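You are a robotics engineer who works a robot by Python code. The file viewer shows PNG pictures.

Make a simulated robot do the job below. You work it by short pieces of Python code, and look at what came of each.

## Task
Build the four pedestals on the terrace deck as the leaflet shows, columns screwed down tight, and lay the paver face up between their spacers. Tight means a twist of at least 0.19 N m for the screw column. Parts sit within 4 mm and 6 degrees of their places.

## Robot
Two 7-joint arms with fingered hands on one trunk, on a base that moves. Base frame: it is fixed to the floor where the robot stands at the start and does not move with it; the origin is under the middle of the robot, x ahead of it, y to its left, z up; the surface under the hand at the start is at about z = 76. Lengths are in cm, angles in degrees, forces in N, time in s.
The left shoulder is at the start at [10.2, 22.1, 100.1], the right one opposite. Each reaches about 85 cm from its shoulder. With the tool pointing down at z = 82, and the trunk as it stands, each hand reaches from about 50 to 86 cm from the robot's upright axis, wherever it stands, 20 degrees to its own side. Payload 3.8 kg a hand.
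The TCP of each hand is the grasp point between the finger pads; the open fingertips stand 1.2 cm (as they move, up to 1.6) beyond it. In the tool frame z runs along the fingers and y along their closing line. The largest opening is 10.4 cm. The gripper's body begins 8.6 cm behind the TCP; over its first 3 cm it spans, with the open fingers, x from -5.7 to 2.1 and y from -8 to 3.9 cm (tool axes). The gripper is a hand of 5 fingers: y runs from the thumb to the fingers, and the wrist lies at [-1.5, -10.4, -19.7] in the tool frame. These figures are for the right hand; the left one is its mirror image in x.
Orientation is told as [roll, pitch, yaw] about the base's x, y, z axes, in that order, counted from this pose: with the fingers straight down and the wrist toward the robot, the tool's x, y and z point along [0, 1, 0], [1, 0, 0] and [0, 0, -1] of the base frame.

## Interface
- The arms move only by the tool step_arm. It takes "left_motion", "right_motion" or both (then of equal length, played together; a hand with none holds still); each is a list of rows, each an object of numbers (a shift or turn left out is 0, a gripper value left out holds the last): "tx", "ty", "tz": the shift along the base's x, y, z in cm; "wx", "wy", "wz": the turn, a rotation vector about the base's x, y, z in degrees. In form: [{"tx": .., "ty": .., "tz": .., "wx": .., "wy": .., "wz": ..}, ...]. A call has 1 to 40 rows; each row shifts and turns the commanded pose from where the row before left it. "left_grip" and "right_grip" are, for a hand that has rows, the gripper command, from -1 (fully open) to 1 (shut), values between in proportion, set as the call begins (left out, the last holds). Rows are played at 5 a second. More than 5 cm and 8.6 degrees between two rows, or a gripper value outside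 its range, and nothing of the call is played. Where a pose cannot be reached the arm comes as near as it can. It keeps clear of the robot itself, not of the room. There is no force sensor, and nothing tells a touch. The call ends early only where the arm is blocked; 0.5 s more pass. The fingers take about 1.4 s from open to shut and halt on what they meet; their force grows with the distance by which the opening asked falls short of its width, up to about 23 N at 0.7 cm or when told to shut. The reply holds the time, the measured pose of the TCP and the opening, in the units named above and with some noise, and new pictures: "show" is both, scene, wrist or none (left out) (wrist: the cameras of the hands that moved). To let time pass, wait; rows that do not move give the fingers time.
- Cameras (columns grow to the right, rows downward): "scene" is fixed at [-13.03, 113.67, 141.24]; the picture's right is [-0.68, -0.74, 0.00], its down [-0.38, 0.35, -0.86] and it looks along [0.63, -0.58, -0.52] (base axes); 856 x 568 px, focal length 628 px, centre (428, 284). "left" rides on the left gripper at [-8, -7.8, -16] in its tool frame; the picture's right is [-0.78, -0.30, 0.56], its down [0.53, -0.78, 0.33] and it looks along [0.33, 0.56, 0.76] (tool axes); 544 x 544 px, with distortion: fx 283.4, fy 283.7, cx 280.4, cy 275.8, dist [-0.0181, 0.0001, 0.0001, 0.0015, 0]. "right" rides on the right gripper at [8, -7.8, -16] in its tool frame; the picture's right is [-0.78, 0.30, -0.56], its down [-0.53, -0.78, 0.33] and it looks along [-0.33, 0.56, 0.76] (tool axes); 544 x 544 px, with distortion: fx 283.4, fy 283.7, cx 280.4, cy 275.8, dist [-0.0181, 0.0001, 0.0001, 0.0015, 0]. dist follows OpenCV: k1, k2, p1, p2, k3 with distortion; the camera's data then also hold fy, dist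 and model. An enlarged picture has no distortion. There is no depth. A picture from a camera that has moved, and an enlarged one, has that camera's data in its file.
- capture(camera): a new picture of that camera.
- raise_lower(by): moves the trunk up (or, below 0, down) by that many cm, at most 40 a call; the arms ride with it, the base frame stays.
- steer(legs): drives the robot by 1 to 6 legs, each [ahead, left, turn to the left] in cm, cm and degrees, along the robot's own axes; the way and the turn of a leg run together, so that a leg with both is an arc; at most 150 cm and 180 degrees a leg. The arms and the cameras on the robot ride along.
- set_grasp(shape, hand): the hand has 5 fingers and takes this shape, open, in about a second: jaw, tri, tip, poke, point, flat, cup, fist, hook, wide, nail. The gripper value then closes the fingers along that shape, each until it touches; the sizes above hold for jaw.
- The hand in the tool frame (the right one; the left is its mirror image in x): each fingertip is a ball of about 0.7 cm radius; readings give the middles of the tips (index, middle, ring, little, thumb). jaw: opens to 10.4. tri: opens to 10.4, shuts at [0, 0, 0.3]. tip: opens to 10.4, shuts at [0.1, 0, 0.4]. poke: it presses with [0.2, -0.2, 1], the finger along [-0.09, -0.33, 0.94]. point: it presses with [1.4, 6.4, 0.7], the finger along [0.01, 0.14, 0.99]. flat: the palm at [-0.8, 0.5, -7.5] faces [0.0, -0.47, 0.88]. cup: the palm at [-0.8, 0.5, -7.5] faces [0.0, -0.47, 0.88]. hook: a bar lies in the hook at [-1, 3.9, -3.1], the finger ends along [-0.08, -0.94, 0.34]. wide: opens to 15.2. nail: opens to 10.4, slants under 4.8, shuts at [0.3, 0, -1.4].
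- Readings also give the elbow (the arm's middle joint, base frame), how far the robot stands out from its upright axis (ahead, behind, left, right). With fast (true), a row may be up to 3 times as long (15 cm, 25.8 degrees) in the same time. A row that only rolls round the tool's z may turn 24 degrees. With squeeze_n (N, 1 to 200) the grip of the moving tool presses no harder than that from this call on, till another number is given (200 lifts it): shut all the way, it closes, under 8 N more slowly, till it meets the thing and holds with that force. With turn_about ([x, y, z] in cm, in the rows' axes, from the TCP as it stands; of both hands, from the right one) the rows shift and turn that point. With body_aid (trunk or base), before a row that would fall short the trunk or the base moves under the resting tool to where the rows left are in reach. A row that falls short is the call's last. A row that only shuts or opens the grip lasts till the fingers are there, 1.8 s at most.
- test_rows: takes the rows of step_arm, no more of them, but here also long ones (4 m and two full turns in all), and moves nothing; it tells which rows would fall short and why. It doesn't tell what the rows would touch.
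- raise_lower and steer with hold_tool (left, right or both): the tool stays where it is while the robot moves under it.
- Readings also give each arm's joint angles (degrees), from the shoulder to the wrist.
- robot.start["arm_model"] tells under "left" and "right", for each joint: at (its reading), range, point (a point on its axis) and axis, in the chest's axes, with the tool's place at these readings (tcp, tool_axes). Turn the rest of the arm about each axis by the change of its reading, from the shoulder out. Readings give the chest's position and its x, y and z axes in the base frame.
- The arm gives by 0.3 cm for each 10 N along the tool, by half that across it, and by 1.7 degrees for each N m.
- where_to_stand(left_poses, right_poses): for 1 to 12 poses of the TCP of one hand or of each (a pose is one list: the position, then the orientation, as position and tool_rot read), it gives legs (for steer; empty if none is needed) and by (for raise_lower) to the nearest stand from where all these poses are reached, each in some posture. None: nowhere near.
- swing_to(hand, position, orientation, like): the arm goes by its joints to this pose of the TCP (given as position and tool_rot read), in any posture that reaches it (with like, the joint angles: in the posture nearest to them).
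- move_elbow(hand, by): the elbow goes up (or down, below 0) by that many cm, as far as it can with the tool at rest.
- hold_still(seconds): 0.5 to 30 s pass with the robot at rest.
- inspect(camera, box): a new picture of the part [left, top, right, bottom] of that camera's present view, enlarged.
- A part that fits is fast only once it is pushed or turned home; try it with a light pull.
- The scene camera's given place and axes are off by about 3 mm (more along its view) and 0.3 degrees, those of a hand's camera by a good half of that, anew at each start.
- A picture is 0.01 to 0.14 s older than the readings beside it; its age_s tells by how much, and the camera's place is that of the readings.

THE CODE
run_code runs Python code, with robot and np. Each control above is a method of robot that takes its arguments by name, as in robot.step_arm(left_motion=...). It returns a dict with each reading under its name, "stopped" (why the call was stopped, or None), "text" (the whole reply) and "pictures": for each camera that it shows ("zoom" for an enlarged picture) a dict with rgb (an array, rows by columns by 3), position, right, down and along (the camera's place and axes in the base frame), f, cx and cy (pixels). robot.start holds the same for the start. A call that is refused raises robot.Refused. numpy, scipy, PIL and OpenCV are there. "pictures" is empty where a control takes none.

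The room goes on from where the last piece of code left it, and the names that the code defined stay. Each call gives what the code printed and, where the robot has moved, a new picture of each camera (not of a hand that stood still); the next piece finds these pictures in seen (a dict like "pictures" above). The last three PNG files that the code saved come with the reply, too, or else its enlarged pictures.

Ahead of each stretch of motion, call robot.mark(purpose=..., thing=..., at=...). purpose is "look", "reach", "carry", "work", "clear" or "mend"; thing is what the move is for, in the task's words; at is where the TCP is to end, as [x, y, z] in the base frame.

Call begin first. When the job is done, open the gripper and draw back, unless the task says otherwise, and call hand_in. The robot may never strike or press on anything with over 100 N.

Request:
begin()

```text
The code runs in /workdir/runs/start0.
clock: 0.0
left_position: [45.01, 39.13, 98.86]
left_tool_rot: [0.0, 0.1, 0.1]
left_opening: 10.37
left_shape: jaw
left_fingertips: [[-0.58, 5.84, 0.27], [1.07, 5.92, 0.39], [2.76, 6.01, 0.02], [4.28, 5.68, -1.91], [-0.1, -5.9, 0.19]]
left_joint angles: [49.6, 62.9, 20.6, 121.1, 72.1, -114.3, 20.7]
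left_elbow: [18.7, 48.57, 91.16]
right_position: [58.29, -7.72, 107.83]
right_tool_rot: [0.0, 0.0, 0.0]
right_opening: 10.36
right_shape: jaw
right_fingertips: [[0.59, 5.81, 0.24], [-1.05, 5.95, 0.38], [-2.77, 5.91, -0.01], [-4.25, 5.76, -1.88], [0.04, -5.86, 0.19]]
right_joint angles: [122.3, 26.7, -59.8, 89.3, -112.2, 107.5, -126.5]
right_elbow: [36.01, -33.08, 107.82]
trunk travel left (down, up): [-10.0, 35.6]
robot x, y, heading: [0.04, 0.12, 0.1]
stands out: [65.9, 33.1, 56.0, 40.7]
chest position: [6.47, -0.01, 101.39]
chest axes: [[0.9459, 0.0, -0.3246], [0.0, 1.0, -0.0001], [0.3246, 0.0001, 0.9459]]
at 0 s; pictures: scene, right, left
```

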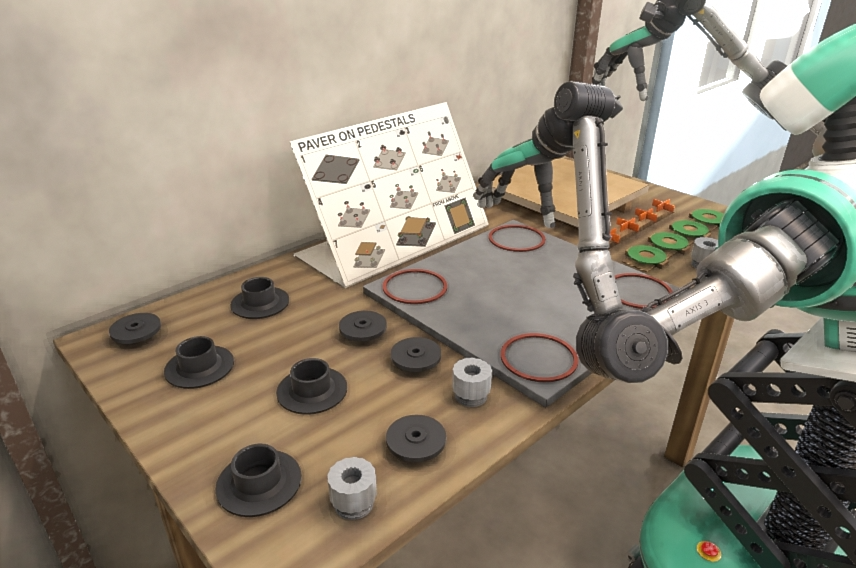

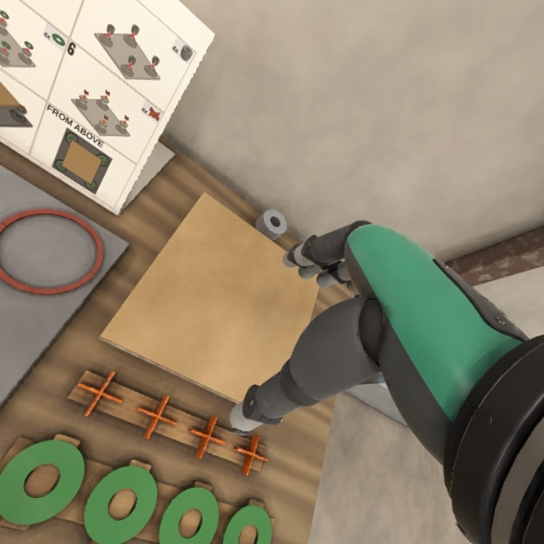

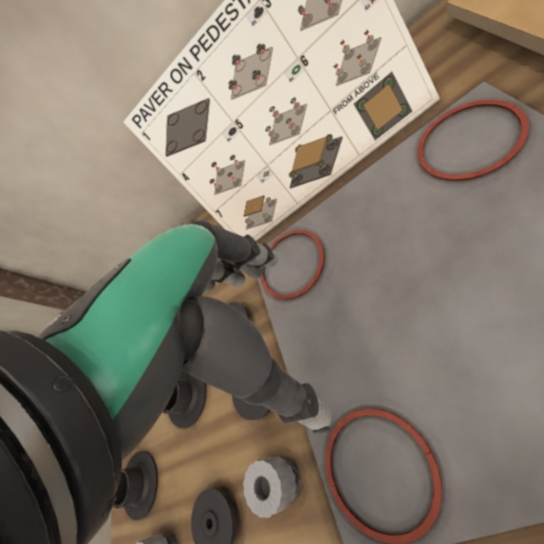

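```python
from PIL import Image
import cv2, json
print(robot.start.keys())
for k,v in robot.start.items():
    if k not in('pictures','text'): print(k,v)
for k,p in robot.start['pictures'].items():
    print(k,{a:b for a,b in p.items() if a!='rgb'})
def zoom(cam,box,name):
    r=robot.inspect(camera=cam,box=box)
    p=r['pictures']['zoom']
    Image.fromarray(p['rgb']).save(name)
    return p
z=zoom('scene',[285,95,495,290],'a.png')
print({a:b for a,b in z.items() if a!='rgb'}, z['rgb'].shape)
z=zoom('left',[120,0,440,250],'b.png')
z=zoom('right',[0,0,220,220],'c.png')
```

```text
dict_keys(['stopped', 'text', 'clock', 'left_position', 'left_tool_rot', 'left_opening', 'left_shape', 'left_fingertips', 'left_joint angles', 'left_elbow', 'right_position', 'right_tool_rot', 'right_opening', 'right_shape', 'right_fingertips', 'right_joint angles', 'right_elbow', 'trunk travel left (down, up)', 'robot x, y, heading', 'stands out', 'chest position', 'chest axes', 'pictures', 'arm_model'])
stopped None
clock 0.0
left_position [45.01, 39.13, 98.86]
left_tool_rot [0.0, 0.1, 0.1]
left_opening 10.37
left_shape jaw
left_fingertips [[-0.58, 5.84, 0.27], [1.07, 5.92, 0.39], [2.76, 6.01, 0.02], [4.28, 5.68, -1.91], [-0.1, -5.9, 0.19]]
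left_joint angles [49.6, 62.9, 20.6, 121.1, 72.1, -114.3, 20.7]
left_elbow [18.7, 48.57, 91.16]
right_position [58.29, -7.72, 107.83]
right_tool_rot [0.0, 0.0, 0.0]
right_opening 10.36
right_shape jaw
right_fingertips [[0.59, 5.81, 0.24], [-1.05, 5.95, 0.38], [-2.77, 5.91, -0.01], [-4.25, 5.76, -1.88], [0.04, -5.86, 0.19]]
right_joint angles [122.3, 26.7, -59.8, 89.3, -112.2, 107.5, -126.5]
right_elbow [36.01, -33.08, 107.82]
trunk travel left (down, up) [-10.0, 35.6]
robot x, y, heading [0.04, 0.12, 0.1]
stands out [65.9, 33.1, 56.0, 40.7]
chest position [6.47, -0.01, 101.39]
chest axes [[0.9459, 0.0, -0.3246], [0.0, 1.0, -0.0001], [0.3246, 0.0001, 0.9459]]
arm_model {'left': {'at': [49.58, 62.92, 20.64, 121.08, 72.11, -114.35, 20.72], 'range': [[-66.0, 170.0], [-23.0, 147.0], [-147.0, 147.0], [2.0, 144.0], [-164.0, 164.0], [-115.0, 115.0], [-172.0, 172.0]], 'point': [[3.96, 15.2, 0.02], [3.96, 22.1, 0.02], [6.99, 29.9, -2.57], [15.17, 48.58, -5.88], [18.03, 47.7, 4.6], [21.06, 40.51, 25.49], [25.61, 40.51, 22.41]], 'axis': [[0.0, -1.0, -0.0001], [0.6481, 0.0, 0.7616], [-0.3466, -0.8904, 0.2949], [0.863, -0.4259, -0.2715], [-0.1357, 0.3223, -0.9369], [-0.1979, -0.9354, -0.2931], [-0.8285, -0.0002, 0.56]], 'slides': [False, False, False, False, False, False, False], 'tcp': [37.34, 39.01, 10.23], 'tool_axes': [[-0.0002, 1.0, 0.0], [0.9458, 0.0002, 0.3247], [0.3247, 0.0001, -0.9458]]}, 'right': {'at': [122.34, 26.72, -59.81, 89.31, -112.24, 107.51, -126.51], 'range': [[-66.0, 170.0], [-23.0, 147.0], [-147.0, 147.0], [2.0, 144.0], [-164.0, 164.0], [-115.0, 115.0], [-172.0, 172.0]], 'point': [[3.96, -15.22, 0.02], [3.96, -22.12, 0.01], [10.57, -26.06, 4.2], [26.17, -32.97, 15.85], [29.11, -26.28, 23.94], [30.63, -9.19, 38.18], [35.19, -9.18, 35.1]], 'axis': [[0.0, -1.0, -0.0001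], [0.5353, 0.0001, -0.8447], [0.7545, -0.4497, 0.4781], [-0.6537, -0.4492, 0.609], [0.0682, 0.7665, 0.6386], [-0.4502, 0.5949, -0.6659], [0.8285, 0.0002, -0.56]], 'slides': [False, False, False, False, False, False, False], 'tcp': [46.92, -7.68, 22.92], 'tool_axes': [[-0.0002, 1.0, 0.0001], [0.9458, 0.0001, 0.3246], [0.3246, 0.0001, -0.9458]]}}
scene {'position': array([-13.03, 113.67, 141.24]), 'right': array([-0.6762, -0.7368,  0.    ]), 'down': array([-0.3803,  0.349 , -0.8565]), 'along': array([ 0.631 , -0.5791, -0.5162]), 'f': 627.8, 'cx': 428.0, 'cy': 284.0, 'age_s': 0.026}
right {'position': array([ 50.61,   0.33, 123.88]), 'right': array([ 0.2954, -0.776 ,  0.5572]), 'down': array([-0.7771, -0.5344, -0.3323]), 'along': array([ 0.5556, -0.3349, -0.761 ]), 'f': 283.4, 'cx': 280.4, 'cy': 275.8, 'fy': 283.7, 'dist': array([-0.0181,  0.0001,  0.0001,  0.0015,  0.    ]), 'model': 'radial', 'age_s': 0.037}
left {'position': array([ 37.35,  30.89, 114.96]), 'right': array([-0.2968, -0.7763, -0.556 ]), 'down': array([-0.7776,  0.5345, -0.3312]), 'along': array([ 0.5543,  0.334 , -0.7624]), 'f': 283.4, 'cx': 280.4, 'cy': 275.8, 'fy': 283.7, 'dist': array([-0.0181,  0.0001,  0.0001,  0.0015,  0.    ]), 'model': 'radial', 'age_s': 0.025}
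{'position': array([-13.03, 113.67, 141.24]), 'right': array([-0.6762, -0.7368,  0.    ]), 'down': array([-0.3803,  0.349 , -0.8565]), 'along': array([ 0.631 , -0.5791, -0.5162]), 'f': 1828.6, 'cx': 538.7, 'cy': 550.5, 'age_s': 0.026} (568, 856, 3)
at 0 s; pictures: a.png, b.png, c.png
```

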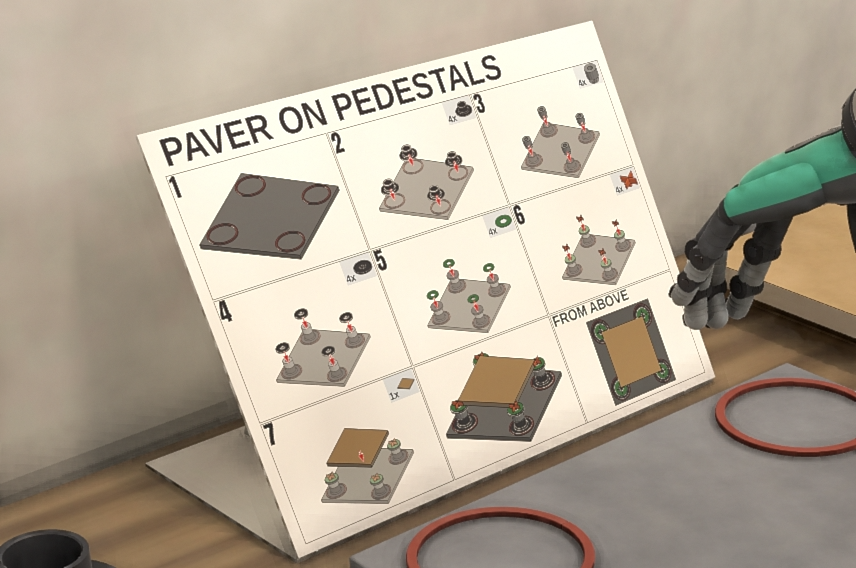

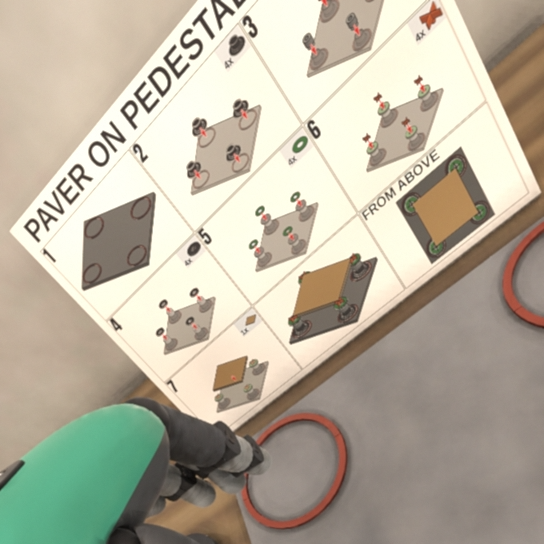

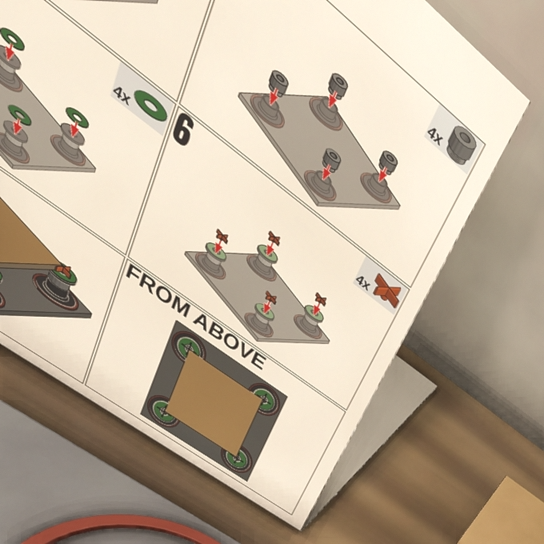

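```python
z=zoom('scene',[360,120,470,200],'a.png')
z=zoom('scene',[385,185,490,260],'b.png')
z=zoom('right',[35,110,125,200],'c.png')
```

```text
at 0 s; pictures: a.png, b.png, c.png
```

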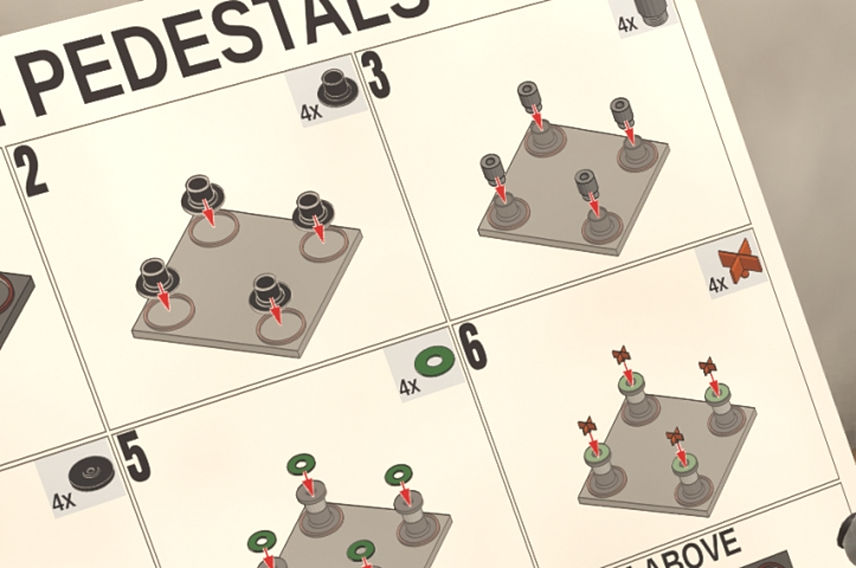

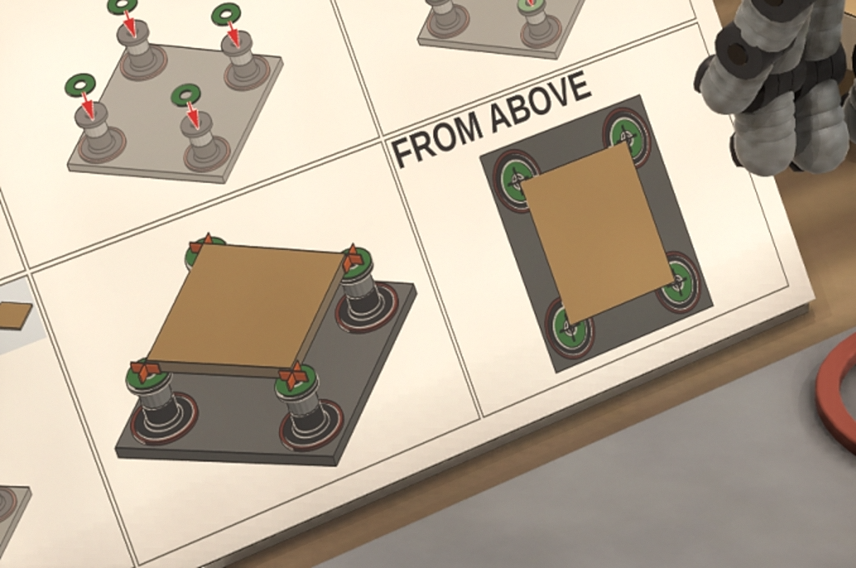

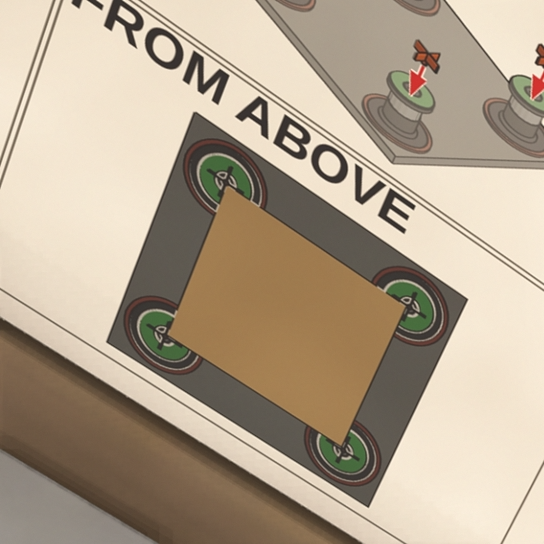

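```python
z=zoom('scene',[200,410,460,540],'a.png')
z=zoom('scene',[590,180,740,280],'b.png')
z=zoom('right',[0,340,290,544],'c.png')
```

```text
at 0 s; pictures: a.png, b.png, c.png
```

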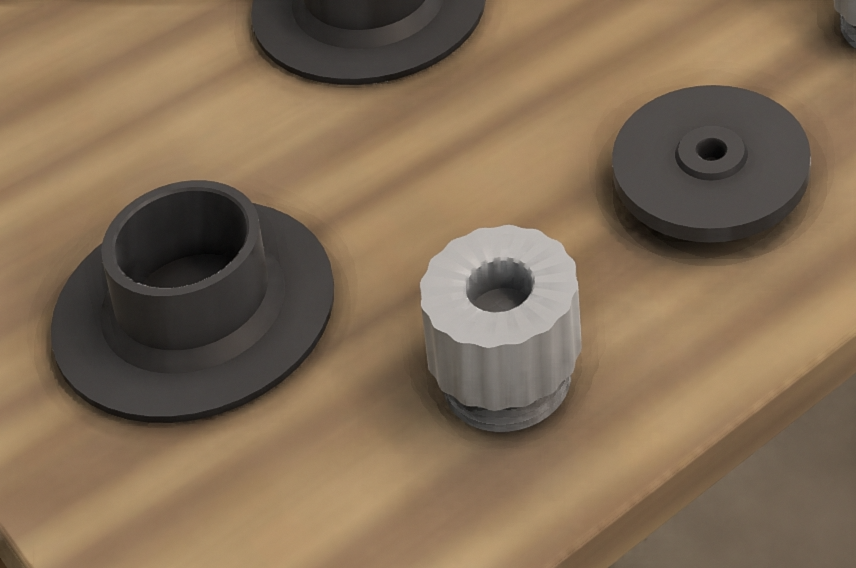

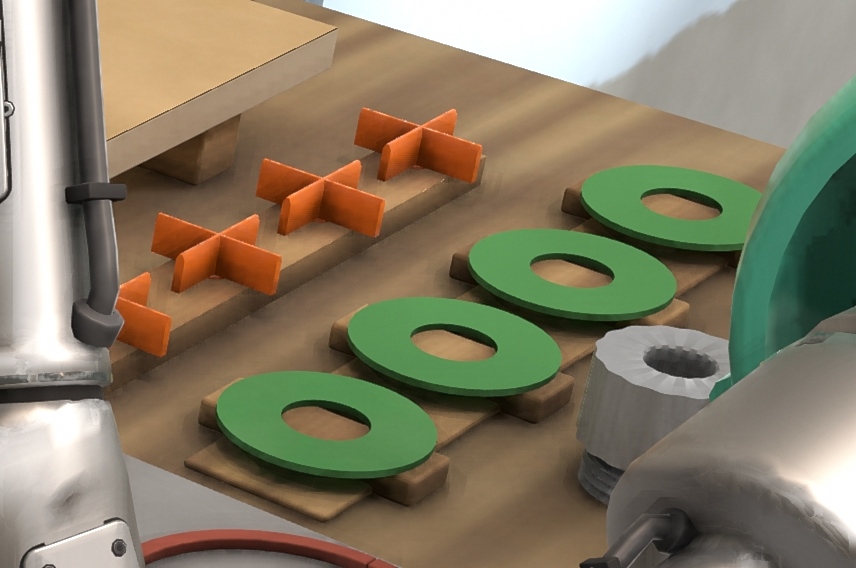

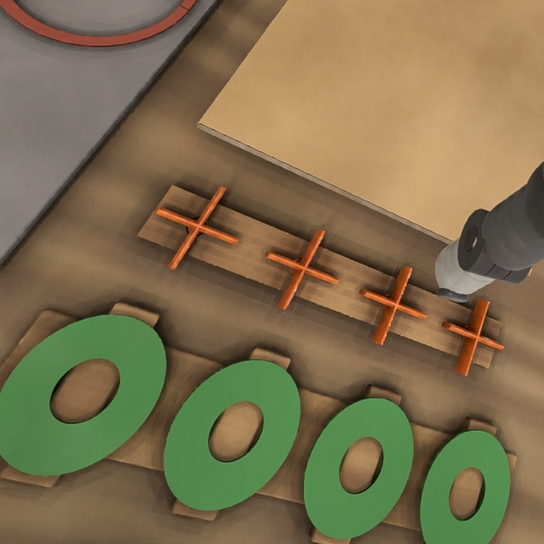

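```python
from scipy.optimize import least_squares
from scipy.spatial.transform import Rotation as Rot
S0=robot.start['pictures']
def ray(p,u,v):
    f=p['f']; fy=p.get('fy',f)
    if 'dist' in p:
        K=np.array([[f,0,p['cx']],[0,fy,p['cy']],[0,0,1]])
        x,y=cv2.undistortPoints(np.array([[[u,v]]],float),K,np.array(p['dist'],float))[0,0]
    else:
        x=(u-p['cx'])/f; y=(v-p['cy'])/fy
    d=np.array(p['along'])+x*np.array(p['right'])+y*np.array(p['down'])
    return np.array(p['position'],float),d/np.linalg.norm(d)
def onz(p,u,v,z):
    o,d=ray(p,u,v); return o+d*(z-o[2])/d[2]
def proj(p,P):
    P=np.atleast_2d(np.array(P,float))-np.array(p['position'])
    Z=P@np.array(p['along']); x=P@np.array(p['right'])/Z; y=P@np.array(p['down'])/Z
    if 'dist' in p:
        k1,k2,p1,p2,k3=p['dist']; r2=x*x+y*y; q=1+k1*r2+k2*r2**2+k3*r2**3
        x,y=x*q+2*p1*x*y+p2*(r2+2*x*x), y*q+p1*(r2+2*y*y)+2*p2*x*y
    return np.stack([p['cx']+p['f']*x,p['cy']+p.get('fy',p['f'])*y],1)
def tri(obs):
    A=np.zeros((3,3));b=np.zeros(3);R=[]
    for p,u,v in obs:
        o,d=ray(p,u,v);M=np.eye(3)-np.outer(d,d);A+=M;b+=M@o;R.append((o,M))
    X=np.linalg.solve(A,b)
    return X,[round(float(np.linalg.norm(M@(X-o))),2) for o,M in R]
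def ortho(p,z,x0,x1,y0,y1,s=8,grid=True):
    xs=np.arange(x1,x0,-1/s); ys=np.arange(y1,y0,-1/s)
    Y,X=np.meshgrid(ys,xs)
    P=np.stack([X.ravel(),Y.ravel(),np.full(X.size,z)],1)
    uv=proj(p,P).astype(np.float32)
    bad=(P-p['position'])@np.array(p['along'])<1
    uv[bad]=-10
    im=cv2.remap(p['rgb'],uv[:,0].reshape(X.shape),uv[:,1].reshape(X.shape),cv2.INTER_CUBIC)
    if grid:
        g=10 if s<20 else 2
        for x in np.arange(np.ceil(x0/g)*g,x1,g):
            r=int(round((x1-x)*s)); cv2.line(im,(0,r),(12,r),(0,255,255),1); cv2.putText(im,str(int(x)),(14,r+4),0,0.4,(0,255,255),1)
        for y in np.arange(np.ceil(y0/g)*g,y1,g):
            c=int(round((y1-y)*s)); cv2.line(im,(c,0),(c,12),(0,255,255),1); cv2.putText(im,str(int(y)),(c-8,24),0,0.4,(0,255,255),1)
    return im
def save(im,n): Image.fromarray(im).save(n)
np.set_printoptions(precision=2,suppress=True)
save(ortho(S0['scene'],76,20,100,-40,110,8),'a.png')
save(ortho(S0['right'],76,20,100,-50,50,8),'b.png')
save(ortho(S0['left'],76,20,100,-20,110,8),'c.png')
```

```text
at 0 s; pictures: a.png, b.png, c.png
```

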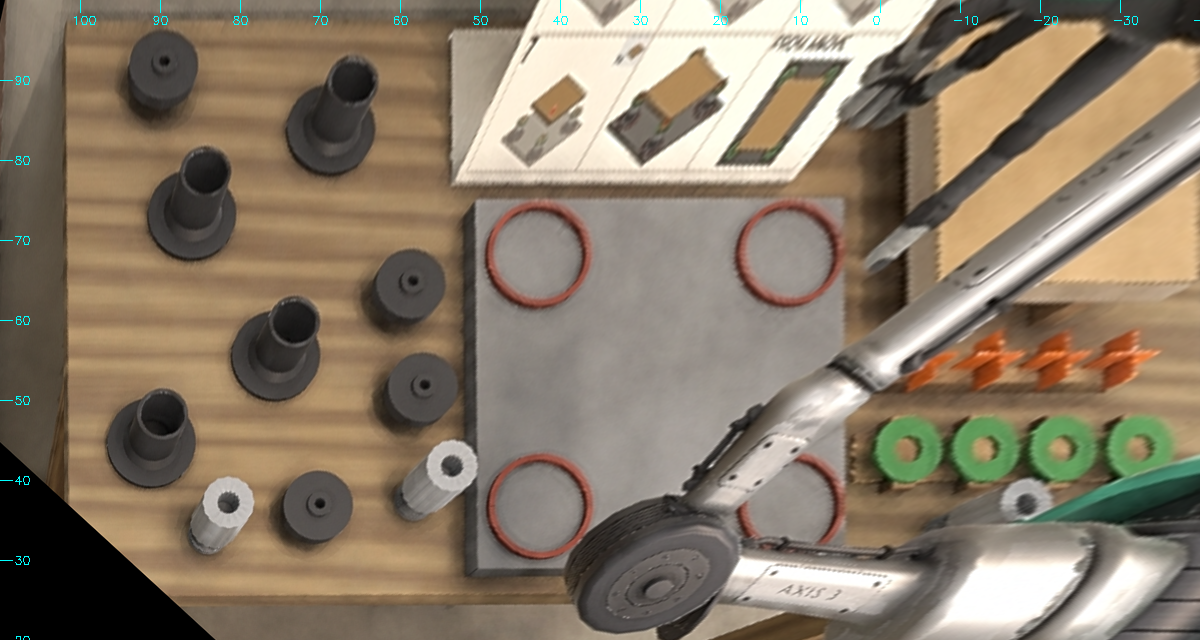

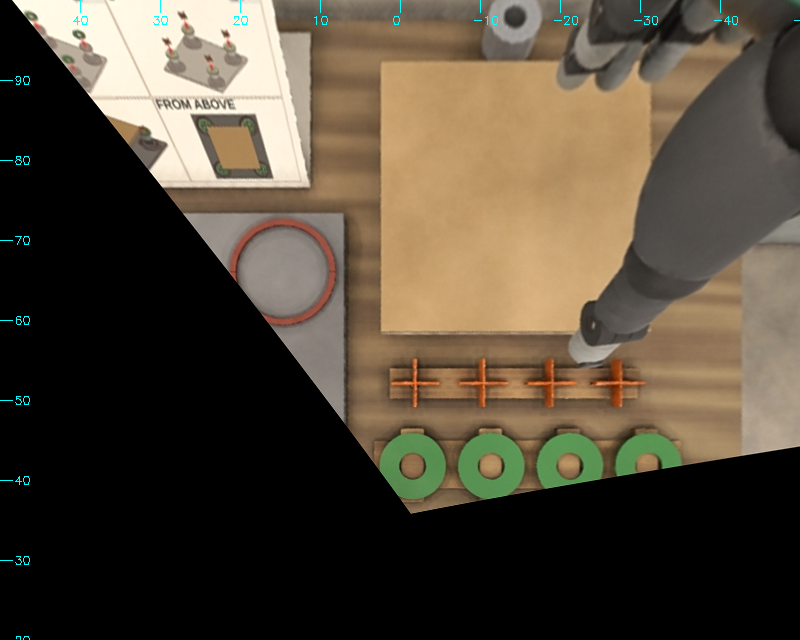

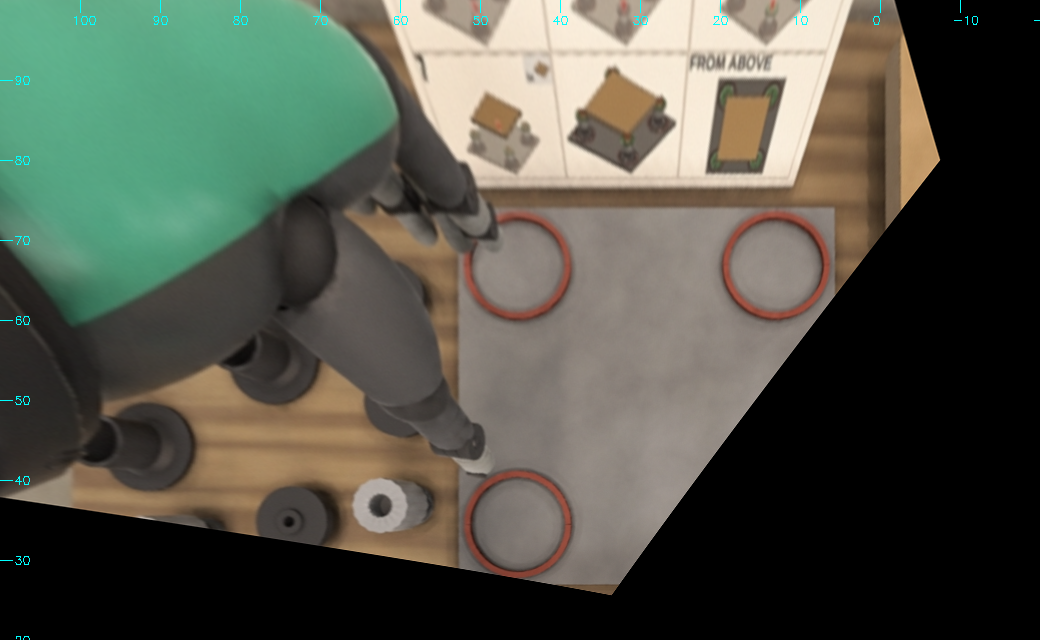

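```python
def zoomat(cam,P,half,name=None,ref=None):
    p=ref if ref is not None else robot.capture(camera=cam)['pictures'][cam]
    u,v=proj(p,P)[0]
    H,W=p['rgb'].shape[:2]
    hw=half*W/H
    box=[int(max(0,u-hw)),int(max(0,v-half)),int(min(W,u+hw)),int(min(H,v+half))]
    r=robot.inspect(camera=cam,box=box)
    z=r['pictures']['zoom']
    if name: save(z['rgb'],name)
    return z
ZA=zoomat('scene',[44.5,91,78],48,'a.png')
ZB=zoomat('scene',[36.5,70,77],48,'b.png')
ZC=zoomat('scene',[37,58.5,79],48,'c.png')
```

```text
at 0 s; pictures: a.png, b.png, c.png
```

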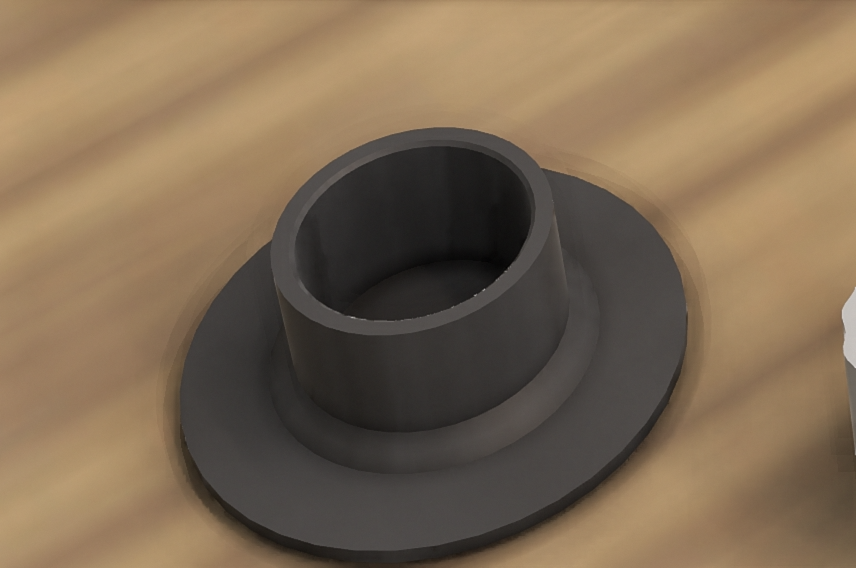

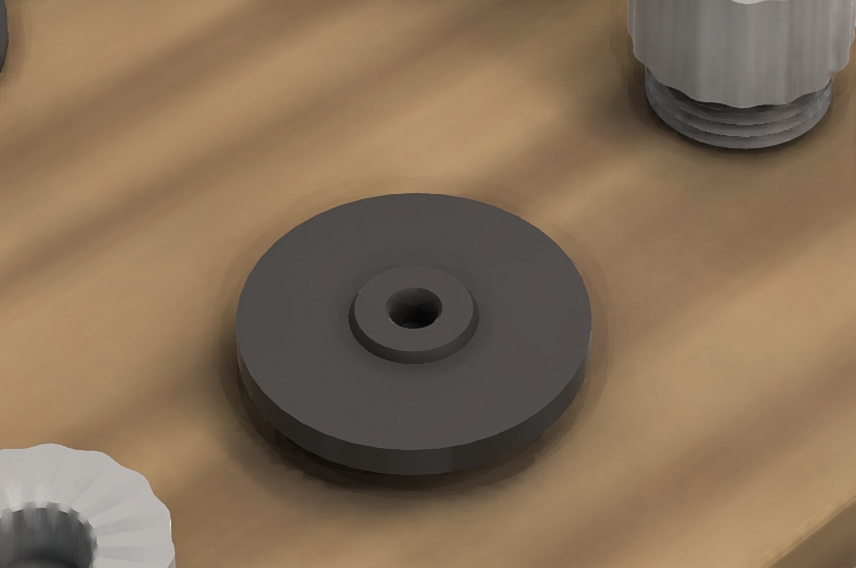

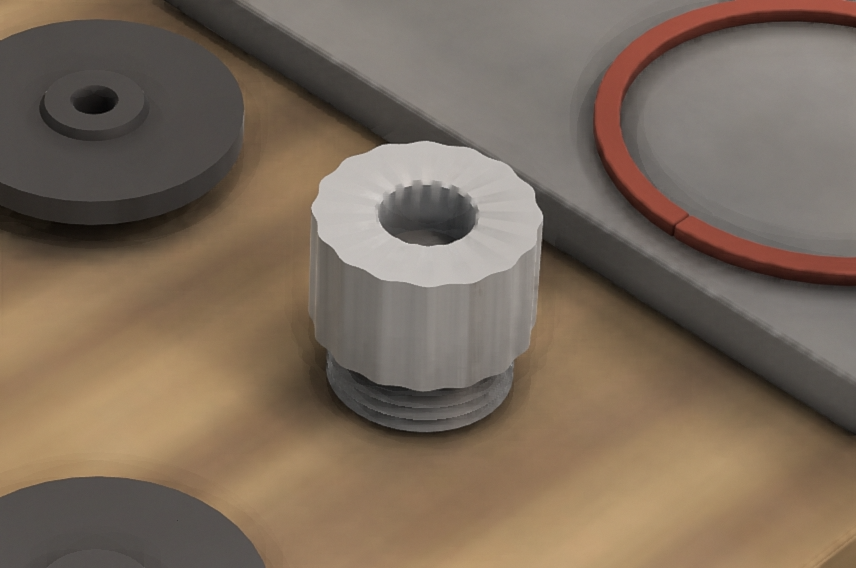

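```python
from scipy.ndimage import map_coordinates, gaussian_filter
def circ(c,r,a): 
    return np.stack([c[0]+r*np.cos(a),c[1]+r*np.sin(a),np.full(len(a),c[2])],1)
def chan(p,kind):
    im=p['rgb'].astype(float)
    if kind=='red': return im[...,0]-(im[...,1]+im[...,2])/2
    if kind=='green': return im[...,1]-(im[...,0]+im[...,2])/2
    if kind=='rb': return im[...,0]-im[...,2]
    return im.mean(2)
def edges(p,c,r,kind='gray',sign=0,w=6,arc=(0,360),n=90,sig=0.8,minq=1.0):
    # sign=+1: value rises outward
    I=gaussian_filter(chan(p,kind),sig)
    a=np.radians(np.linspace(arc[0],arc[1],n,endpoint=False))
    uv=proj(p,circ(c,r,a)); t=proj(p,circ(c,r,a+0.01))-uv; o=proj(p,circ(c,r*1.02,a))-uv
    nrm=np.stack([t[:,1],-t[:,0]],1); nrm/=np.linalg.norm(nrm,axis=1)[:,None]
    nrm*=np.sign((nrm*o).sum(1))[:,None]
    s=np.arange(-w,w+.01,0.25); out=[]
    H,W=I.shape
    for i in range(len(a)):
        q=uv[i]+s[:,None]*nrm[i]
        if q.min()<1 or q[:,0].max()>W-2 or q[:,1].max()>H-2: continue
        v=map_coordinates(I,[q[:,1],q[:,0]],order=3,prefilter=False); g=np.gradient(v,s)
        g=np.abs(g) if sign==0 else g*sign
        k=np.argmax(g)
        if k==0 or k==len(s)-1 or g[k]<minq: continue
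        out.append(q[k])
    return np.array(out).reshape(-1,2)
def resid(p,pts,c,r):
    # px distance of the points from the projected circle
    o=np.array(p['position']); 
    P=np.array([onz(p,u,v,c[2]) for u,v in pts])
    a=np.arctan2(P[:,1]-c[1],P[:,0]-c[0])
    uv=proj(p,circ(c,r,a)); t=proj(p,circ(c,r,a+0.01))-uv
    nrm=np.stack([t[:,1],-t[:,0]],1); nrm/=np.linalg.norm(nrm,axis=1)[:,None]
    return ((pts-uv)*nrm).sum(1)
def fitc(views,c,r,fixz=False,fixr=False,ws=(12,6,3),**kw):
    c=np.array(c,float)
    for w in ws:
        E=[]
        for v in views:
            p,k2=(v if isinstance(v,tuple) else (v,{}))
            e=edges(p,c,r,w=w,**{**kw,**k2})
            if len(e)>3: E.append((p,e))
        def unp(x):
            return np.array([x[0],x[1],c[2] if fixz else x[2]]),(r if fixr else x[3])
        def f(x):
            cc,rr=unp(x); return np.concatenate([resid(p,e,cc,rr) for p,e in E])
        s=least_squares(f,[*c,r],loss='cauchy',f_scale=0.7); c,r=unp(s.x)
    res=f(s.x)
    return c,float(r),(round(float(np.median(np.abs(res))),2),len(res))
def draw(p,circles,im=None,col=(0,255,0)):
    im=p['rgb'].copy() if im is None else im
    for c,r in circles:
        uv=proj(p,circ(c,r,np.linspace(0,2*np.pi,60)))
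        for u,v in uv:
            if abs(u)<5000 and abs(v)<5000: cv2.circle(im,(int(round(u)),int(round(v))),1,col,-1)
    return im
rings0={'FL':[66,44.5,78],'FR':[66,14,78],'NL':[35,44.5,78],'NR':[35,14,78]}
ZR={}
for k,c in rings0.items():
    ZR[k]=[]
    for cam,h in (('scene',48),('left',85),('right',70)):
        u,v=proj(S0[cam],c)[0]
        if 0<u<S0[cam]['rgb'].shape[1] and 0<v<S0[cam]['rgb'].shape[0]:
            ZR[k].append((cam,zoomat(cam,c,h,ref=S0[cam])))
ims=[]
for k in ZR:
    for cam,z in ZR[k]:
        ims.append(cv2.resize(draw(z,[(rings0[k],6.4),(rings0[k],5.7)]),(400,400)))
        print(k,cam)
while len(ims)%4: ims.append(ims[0]*0)
save(np.vstack([np.hstack(ims[i:i+4]) for i in range(0,len(ims),4)]),'a.png')
```

```text
FL scene
FL left
FR scene
FR left
FR right
NL scene
NL left
NR scene
at 0 s; pictures: a.png
```

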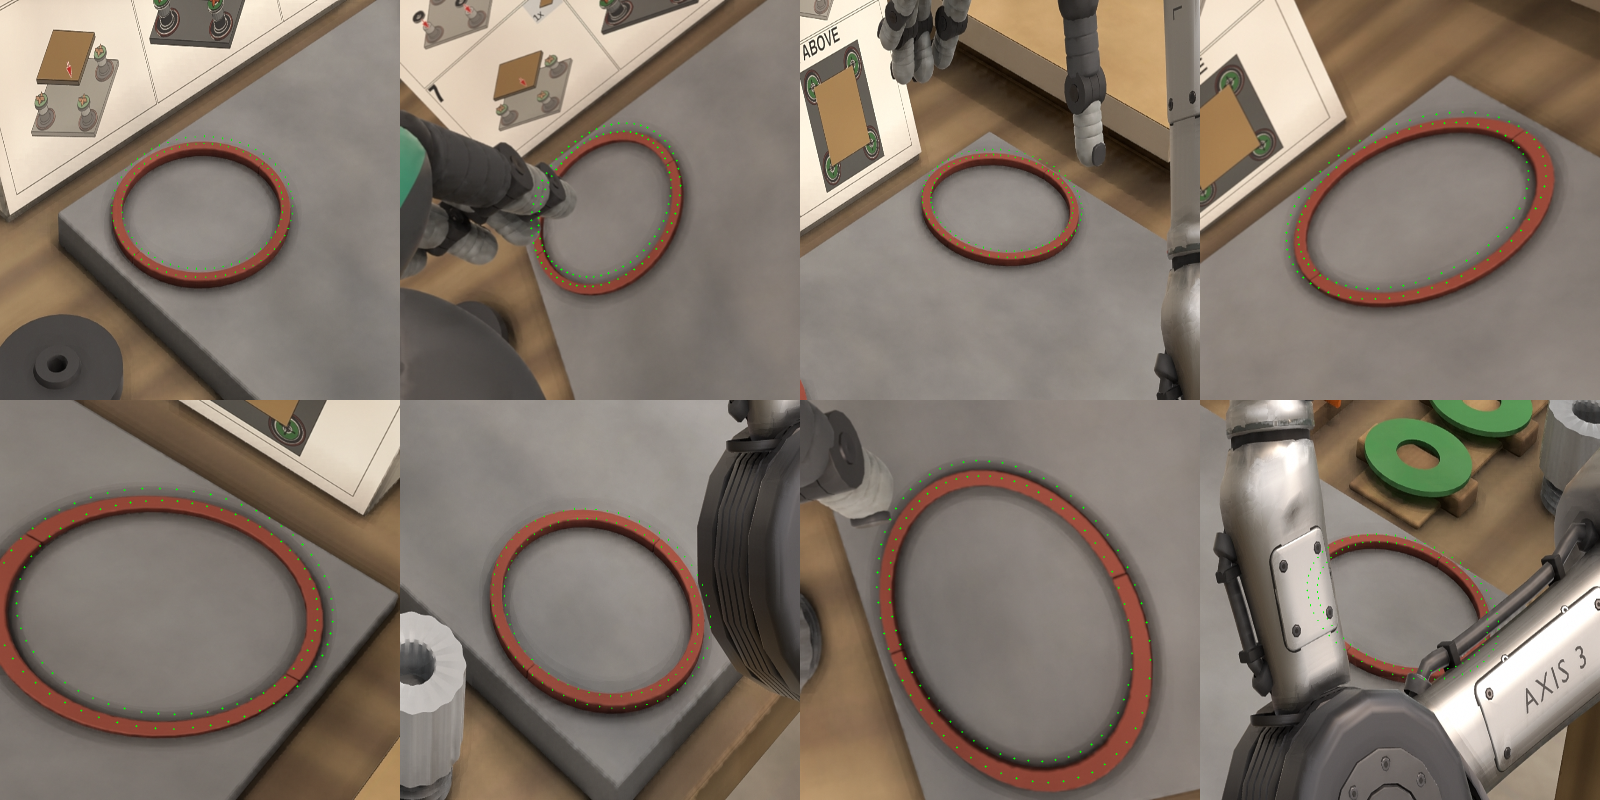

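```python
def az(p,c): 
    d=np.array(c)-p['position']; return np.degrees(np.arctan2(d[1],d[0]))
def far(p,c,h=80): a=az(p,c); return (a-h,a+h)
def near(p,c,h=80): a=az(p,c)+180; return (a-h,a+h)
def fitring(vs,c,Ro=6.3,Ri=5.55,fixz=None):
    c=np.array(c,float)
    if fixz: c[2]=fixz
    for w in (16,8,4):
        E=[]
        for p in vs:
            E.append((p,edges(p,c,Ro,'red',-1,w,far(p,c),40,minq=2),0))
            E.append((p,edges(p,c,Ri,'red',1,w,near(p,c),40,minq=2),1))
        E=[e for e in E if len(e[1])>3]
        def f(x):
            cc=np.array([x[0],x[1],fixz or x[2]])
            return np.concatenate([resid(p,e,cc,x[3+k]) for p,e,k in E])
        s=least_squares(f,[*c,Ro,Ri],loss='cauchy',f_scale=1); c=s.x[:3];Ro,Ri=s.x[3:]
    return c,Ro,Ri,np.median(np.abs(f(s.x)))
for k in ('FL','FR','NL'):
    c0=np.array(rings0[k])+[-.4,0,-.3]
    print(k,fitring([z for _,z in ZR[k]],c0))
    for cam,z in ZR[k]: print('  ',cam,fitring([z],c0,fixz=77.8))
print(fitring([ZR['NR'][0][1]],[34.6,14,77.8],fixz=77.8))
```

```text
FL (array([65.6 , 44.77, 78.18]), np.float64(6.034900121465642), np.float64(5.806515190007204), np.float64(1.0457642242843548))
Traceback (most recent call last):
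  File "code7", line 23, in <module>
    for cam,z in ZR[k]: print('  ',cam,fitring([z],c0,fixz=77.8))
                                       ~~~~~~~^^^^^^^^^^^^^^^^^^
  File "code7", line 18, in fitring
    s=least_squares(f,[*c,Ro,Ri],loss='cauchy',f_scale=1); c=s.x[:3];Ro,Ri=s.x[3:]
  File "code7", line 17, in f
    return np.concatenate([resid(p,e,cc,x[3+k]) for p,e,k in E])
           ~~~~~~~~~~~~~~^^^^^^^^^^^^^^^^^^^^^^^^^^^^^^^^^^^^^^^
ValueError: need at least one array to concatenate
at 0 s; pictures: none, as the robot has not moved
```

```python
def fitring(vs,c,Ro=6.3,Ri=5.55,fixz=None):
    c=np.array(c,float)
    if fixz: c[2]=fixz
    for w in (14,8,4):
        E=[]
        for p in vs:
            E.append((p,edges(p,c,Ro,'red',-1,w,far(p,c),40,minq=2),0))
            E.append((p,edges(p,c,Ri,'red',1,w,near(p,c),40,minq=2),1))
        E=[e for e in E if len(e[1])>3]
        def f(x):
            cc=np.array([x[0],x[1],fixz or x[2]])
            return np.concatenate([resid(p,e,cc,x[3+k]) for p,e,k in E]+[[(x[2]-c[2])*0.01]])
        s=least_squares(f,[*c,Ro,Ri],loss='soft_l1',f_scale=1); c=s.x[:3].copy();Ro,Ri=s.x[3:]
        if fixz: c[2]=fixz
    return c,round(Ro,2),round(Ri,2),round(np.median(np.abs(f(s.x))),2),E
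ims=[]
for k in ('FL','FR','NL'):
    c0=np.array(rings0[k])+[-.4,0,-.3]
    r=fitring([z for _,z in ZR[k]],c0); print(k,r[:4])
    for cam,z in ZR[k]:
        im=draw(z,[(r[0],r[1]),(r[0],r[2])])
        for p,e,_ in r[4]:
            if p is z:
                for u,v in e: cv2.circle(im,(int(u),int(v)),2,(255,255,0),-1)
        ims.append(cv2.resize(im,(400,400)))
while len(ims)%4: ims.append(ims[0]*0)
save(np.vstack([np.hstack(ims[i:i+4]) for i in range(0,len(ims),4)]),'a.png')
```

```text
FL (array([65.61, 44.77, 78.18]), np.float64(6.04), np.float64(5.81), np.float64(0.91))
FR (array([65.35, 14.02, 78.02]), np.float64(6.38), np.float64(5.56), np.float64(0.66))
NL (array([34.64, 44.58, 78.03]), np.float64(6.31), np.float64(5.61), np.float64(0.13))
at 0 s; pictures: a.png
```

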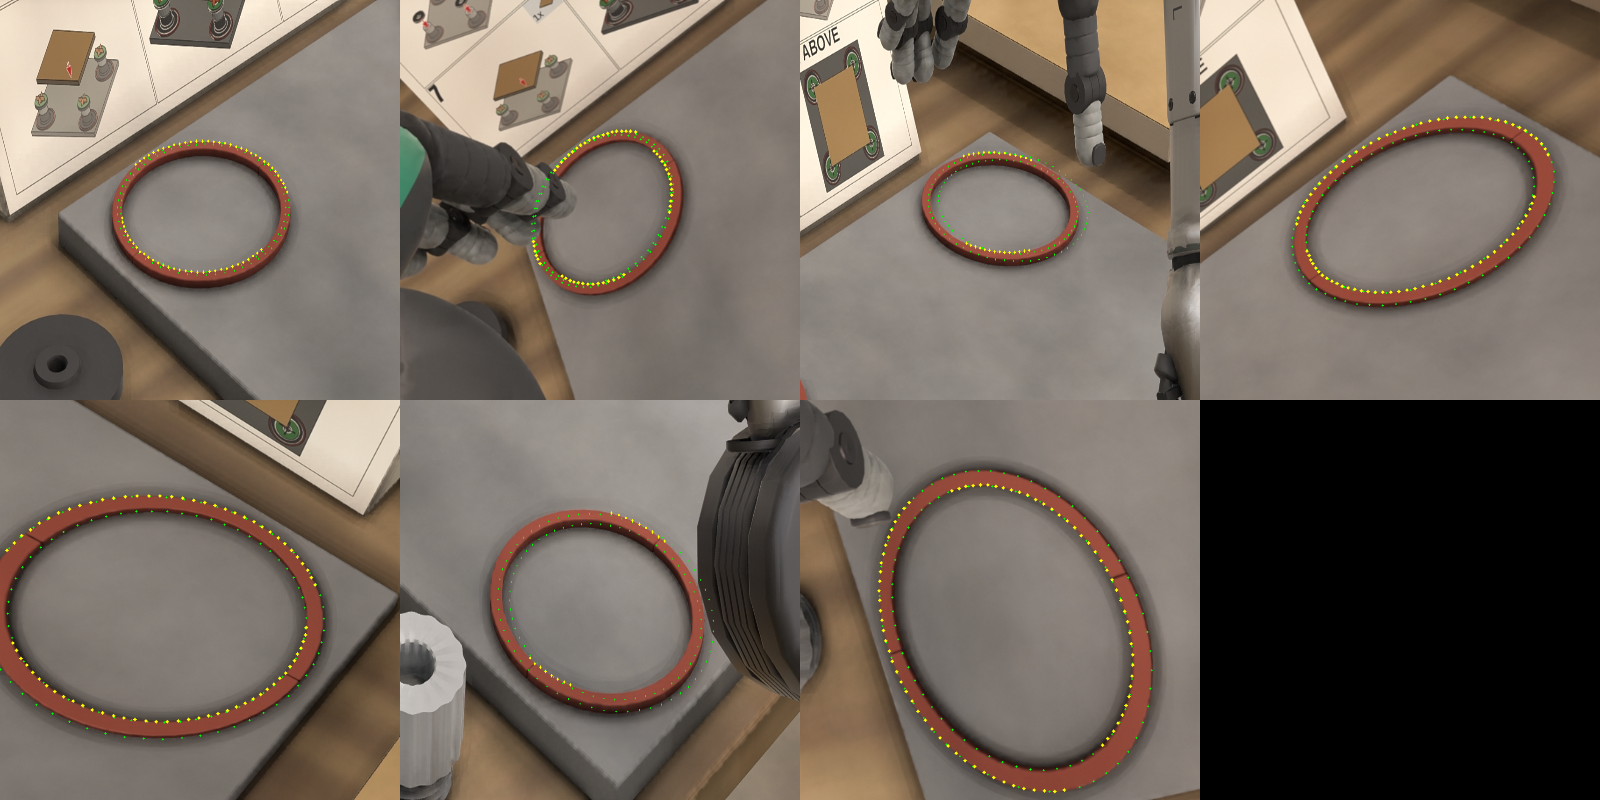

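```python
def fitring1(p,c,z,Ro=6.35,Ri=5.6,ws=(25,12,6,3),fixr=True):
    c=np.array([c[0],c[1],z],float)
    for w in ws:
        E=[(p,edges(p,c,Ro,'red',-1,w,far(p,c,88),44,minq=2),0),(p,edges(p,c,Ri,'red',1,w,near(p,c,88),44,minq=2),1)]
        E=[e for e in E if len(e[1])>3]
        def f(x):
            cc=np.array([x[0],x[1],z]); R=(Ro,Ri) if (fixr or w>6) else x[2:]
            return np.concatenate([resid(p,e,cc,R[k]) for p,e,k in E]+[(x[2:]-[Ro,Ri])*.01])
        s=least_squares(f,[c[0],c[1],Ro,Ri],loss='soft_l1',f_scale=1); c[:2]=s.x[:2]
    return c,s.x[2:],round(np.median(np.abs(f(s.x))),2),len(f(s.x))
for k in rings0:
    for cam,z in ZR[k]:
        c0=np.array(rings0[k])+[-.4,0,0]
        if cam=='scene': c0+=[0,.6,0]
        print(k,cam,fitring1(z,c0,78.0),fitring1(z,c0,78.0,fixr=False))
```

```text
FL scene (array([65.74, 44.85, 78.  ]), array([6.35, 5.6 ]), np.float64(0.74), 90) (array([65.77, 44.82, 78.  ]), array([6.27, 5.6 ]), np.float64(0.17), 90)
FL left (array([65.29, 44.62, 78.  ]), array([6.35, 5.6 ]), np.float64(0.23), 77) (array([65.31, 44.63, 78.  ]), array([6.31, 5.61]), np.float64(0.05), 77)
FR scene (array([65.85, 14.39, 78.  ]), array([6.35, 5.6 ]), np.float64(0.76), 90) (array([65.88, 14.35, 78.  ]), array([6.27, 5.59]), np.float64(0.14), 90)
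FR left (array([65.34, 13.96, 78.  ]), array([6.35, 5.6 ]), np.float64(0.24), 90) (array([65.37, 13.94, 78.  ]), array([6.32, 5.62]), np.float64(0.07), 90)
FR right (array([65.4 , 14.06, 78.  ]), array([6.35, 5.6 ]), np.float64(0.25), 83) (array([65.42, 14.08, 78.  ]), array([6.32, 5.62]), np.float64(0.15), 83)
NL scene (array([35.18, 44.67, 78.  ]), array([6.35, 5.6 ]), np.float64(1.0), 90) (array([35.2 , 44.64, 78.  ]), array([6.28, 5.6 ]), np.float64(0.16), 89)
NL left (array([34.64, 44.56, 78.  ]), array([6.35, 5.6 ]), np.float64(0.25), 90) (array([34.63, 44.58, 78.  ]), array([6.32, 5.61]), np.float64(0.13), 90)
NR scene (array([35.36, 14.26, 78.  ]), array([6.35, 5.6 ]), np.float64(0.48), 52) (array([35.37, 14.14, 78.  ]), array([6.23, 5.62]), np.float64(0.11), 44)
at 0 s; pictures: none, as the robot has not moved
```

```python
Z1=zoomat('right',[88,-13,80],40,'a.png')
Z2=zoomat('scene',[52,-17,78],24,'b.png')
Z3=zoomat('scene',[70,-15,80],60,'c.png')
```

```text
at 0 s; pictures: a.png, b.png, c.png
```

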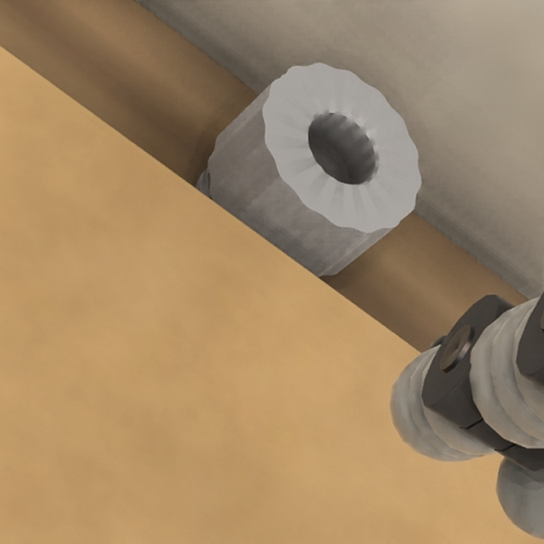

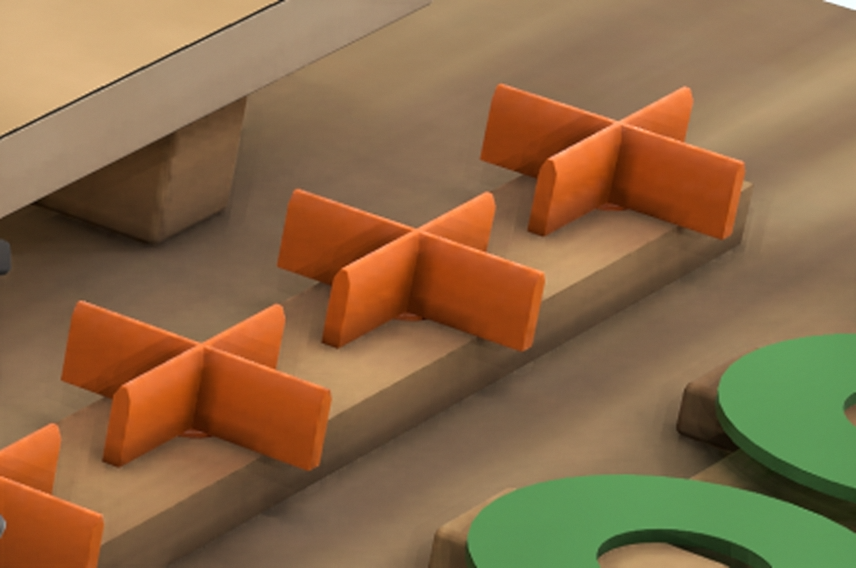

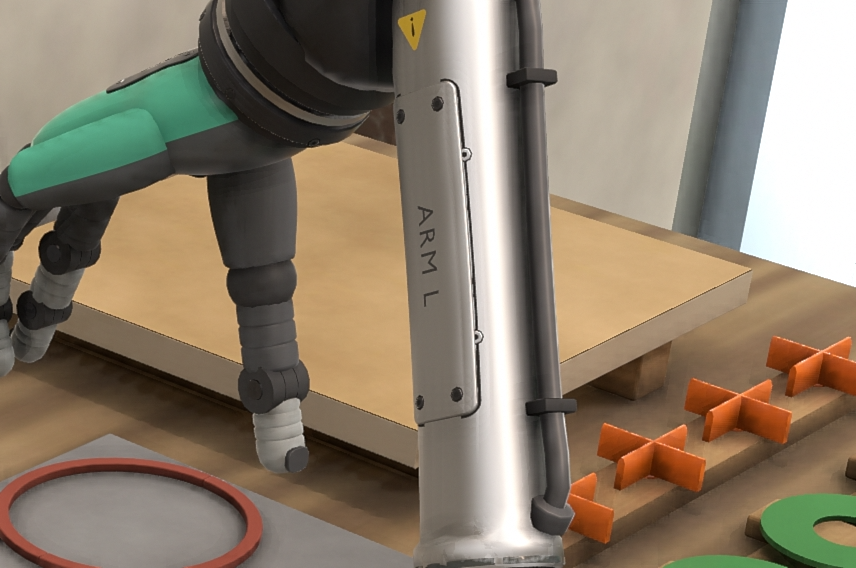

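```python
Z4=zoomat('left',[37,58.5,80],48,'a.png')
Z5=zoomat('right',[52,-5,78],55,'b.png')
Z6=zoomat('left',[75,-1,79],50,'c.png')
```

```text
at 0 s; pictures: a.png, b.png, c.png
```

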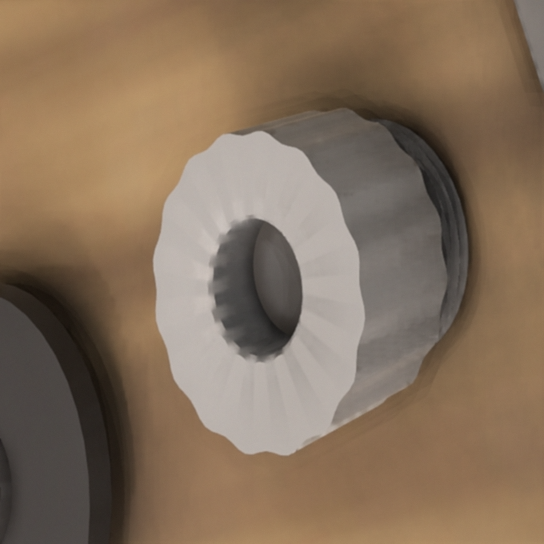

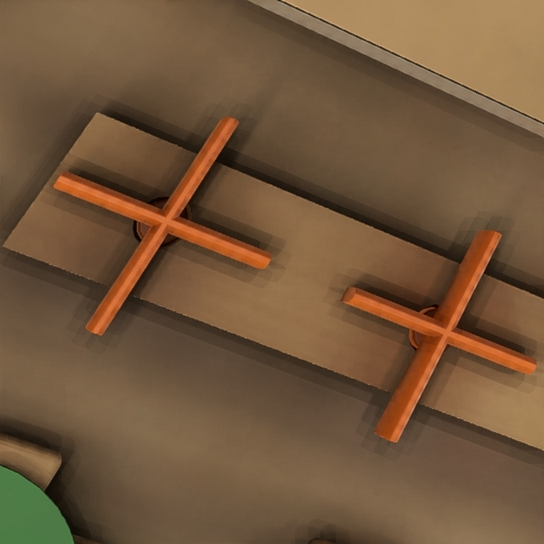

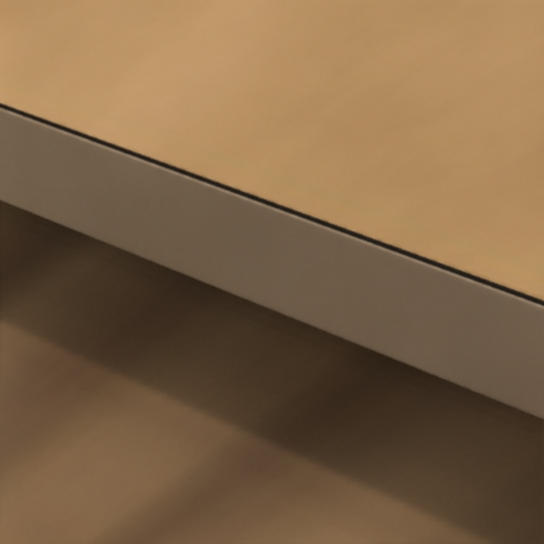

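```python
# column 2: top, two views
Xc,e=tri([(ZC,428,214),(Z4,258,291)]); print('col2 top',Xc,e)
for p in (ZC,Z4):
    print(fitc([p],Xc,3.0,fixz=True,sign=-1,ws=(14,8,5)), fitc([p],Xc,1.3,fixz=True,sign=1,ws=(10,5)))
# spacer centres
Zs=zoomat('right',[52,-22,78],50)
save(Zs['rgb'],'a.png')
Zp=zoomat('scene',[42,-12,77],42); save(Zp['rgb'],'b.png')
Zq=zoomat('right',[42,-8,77],70); save(Zq['rgb'],'c.png')
```

```text
col2 top [36.99 58.37 81.21] [0.24, 0.24]
(array([37.34, 58.34, 81.21]), 2.9146093314268953, (0.95, 90)) (array([37.28, 58.44, 81.21]), 1.2423985584881054, (0.23, 86))
(array([36.86, 58.3 , 81.21]), 2.9205693897948963, (1.28, 90)) (array([36.89, 58.22, 81.21]), 1.2473276786081673, (0.13, 77))
at 0 s; pictures: a.png, b.png, c.png
```

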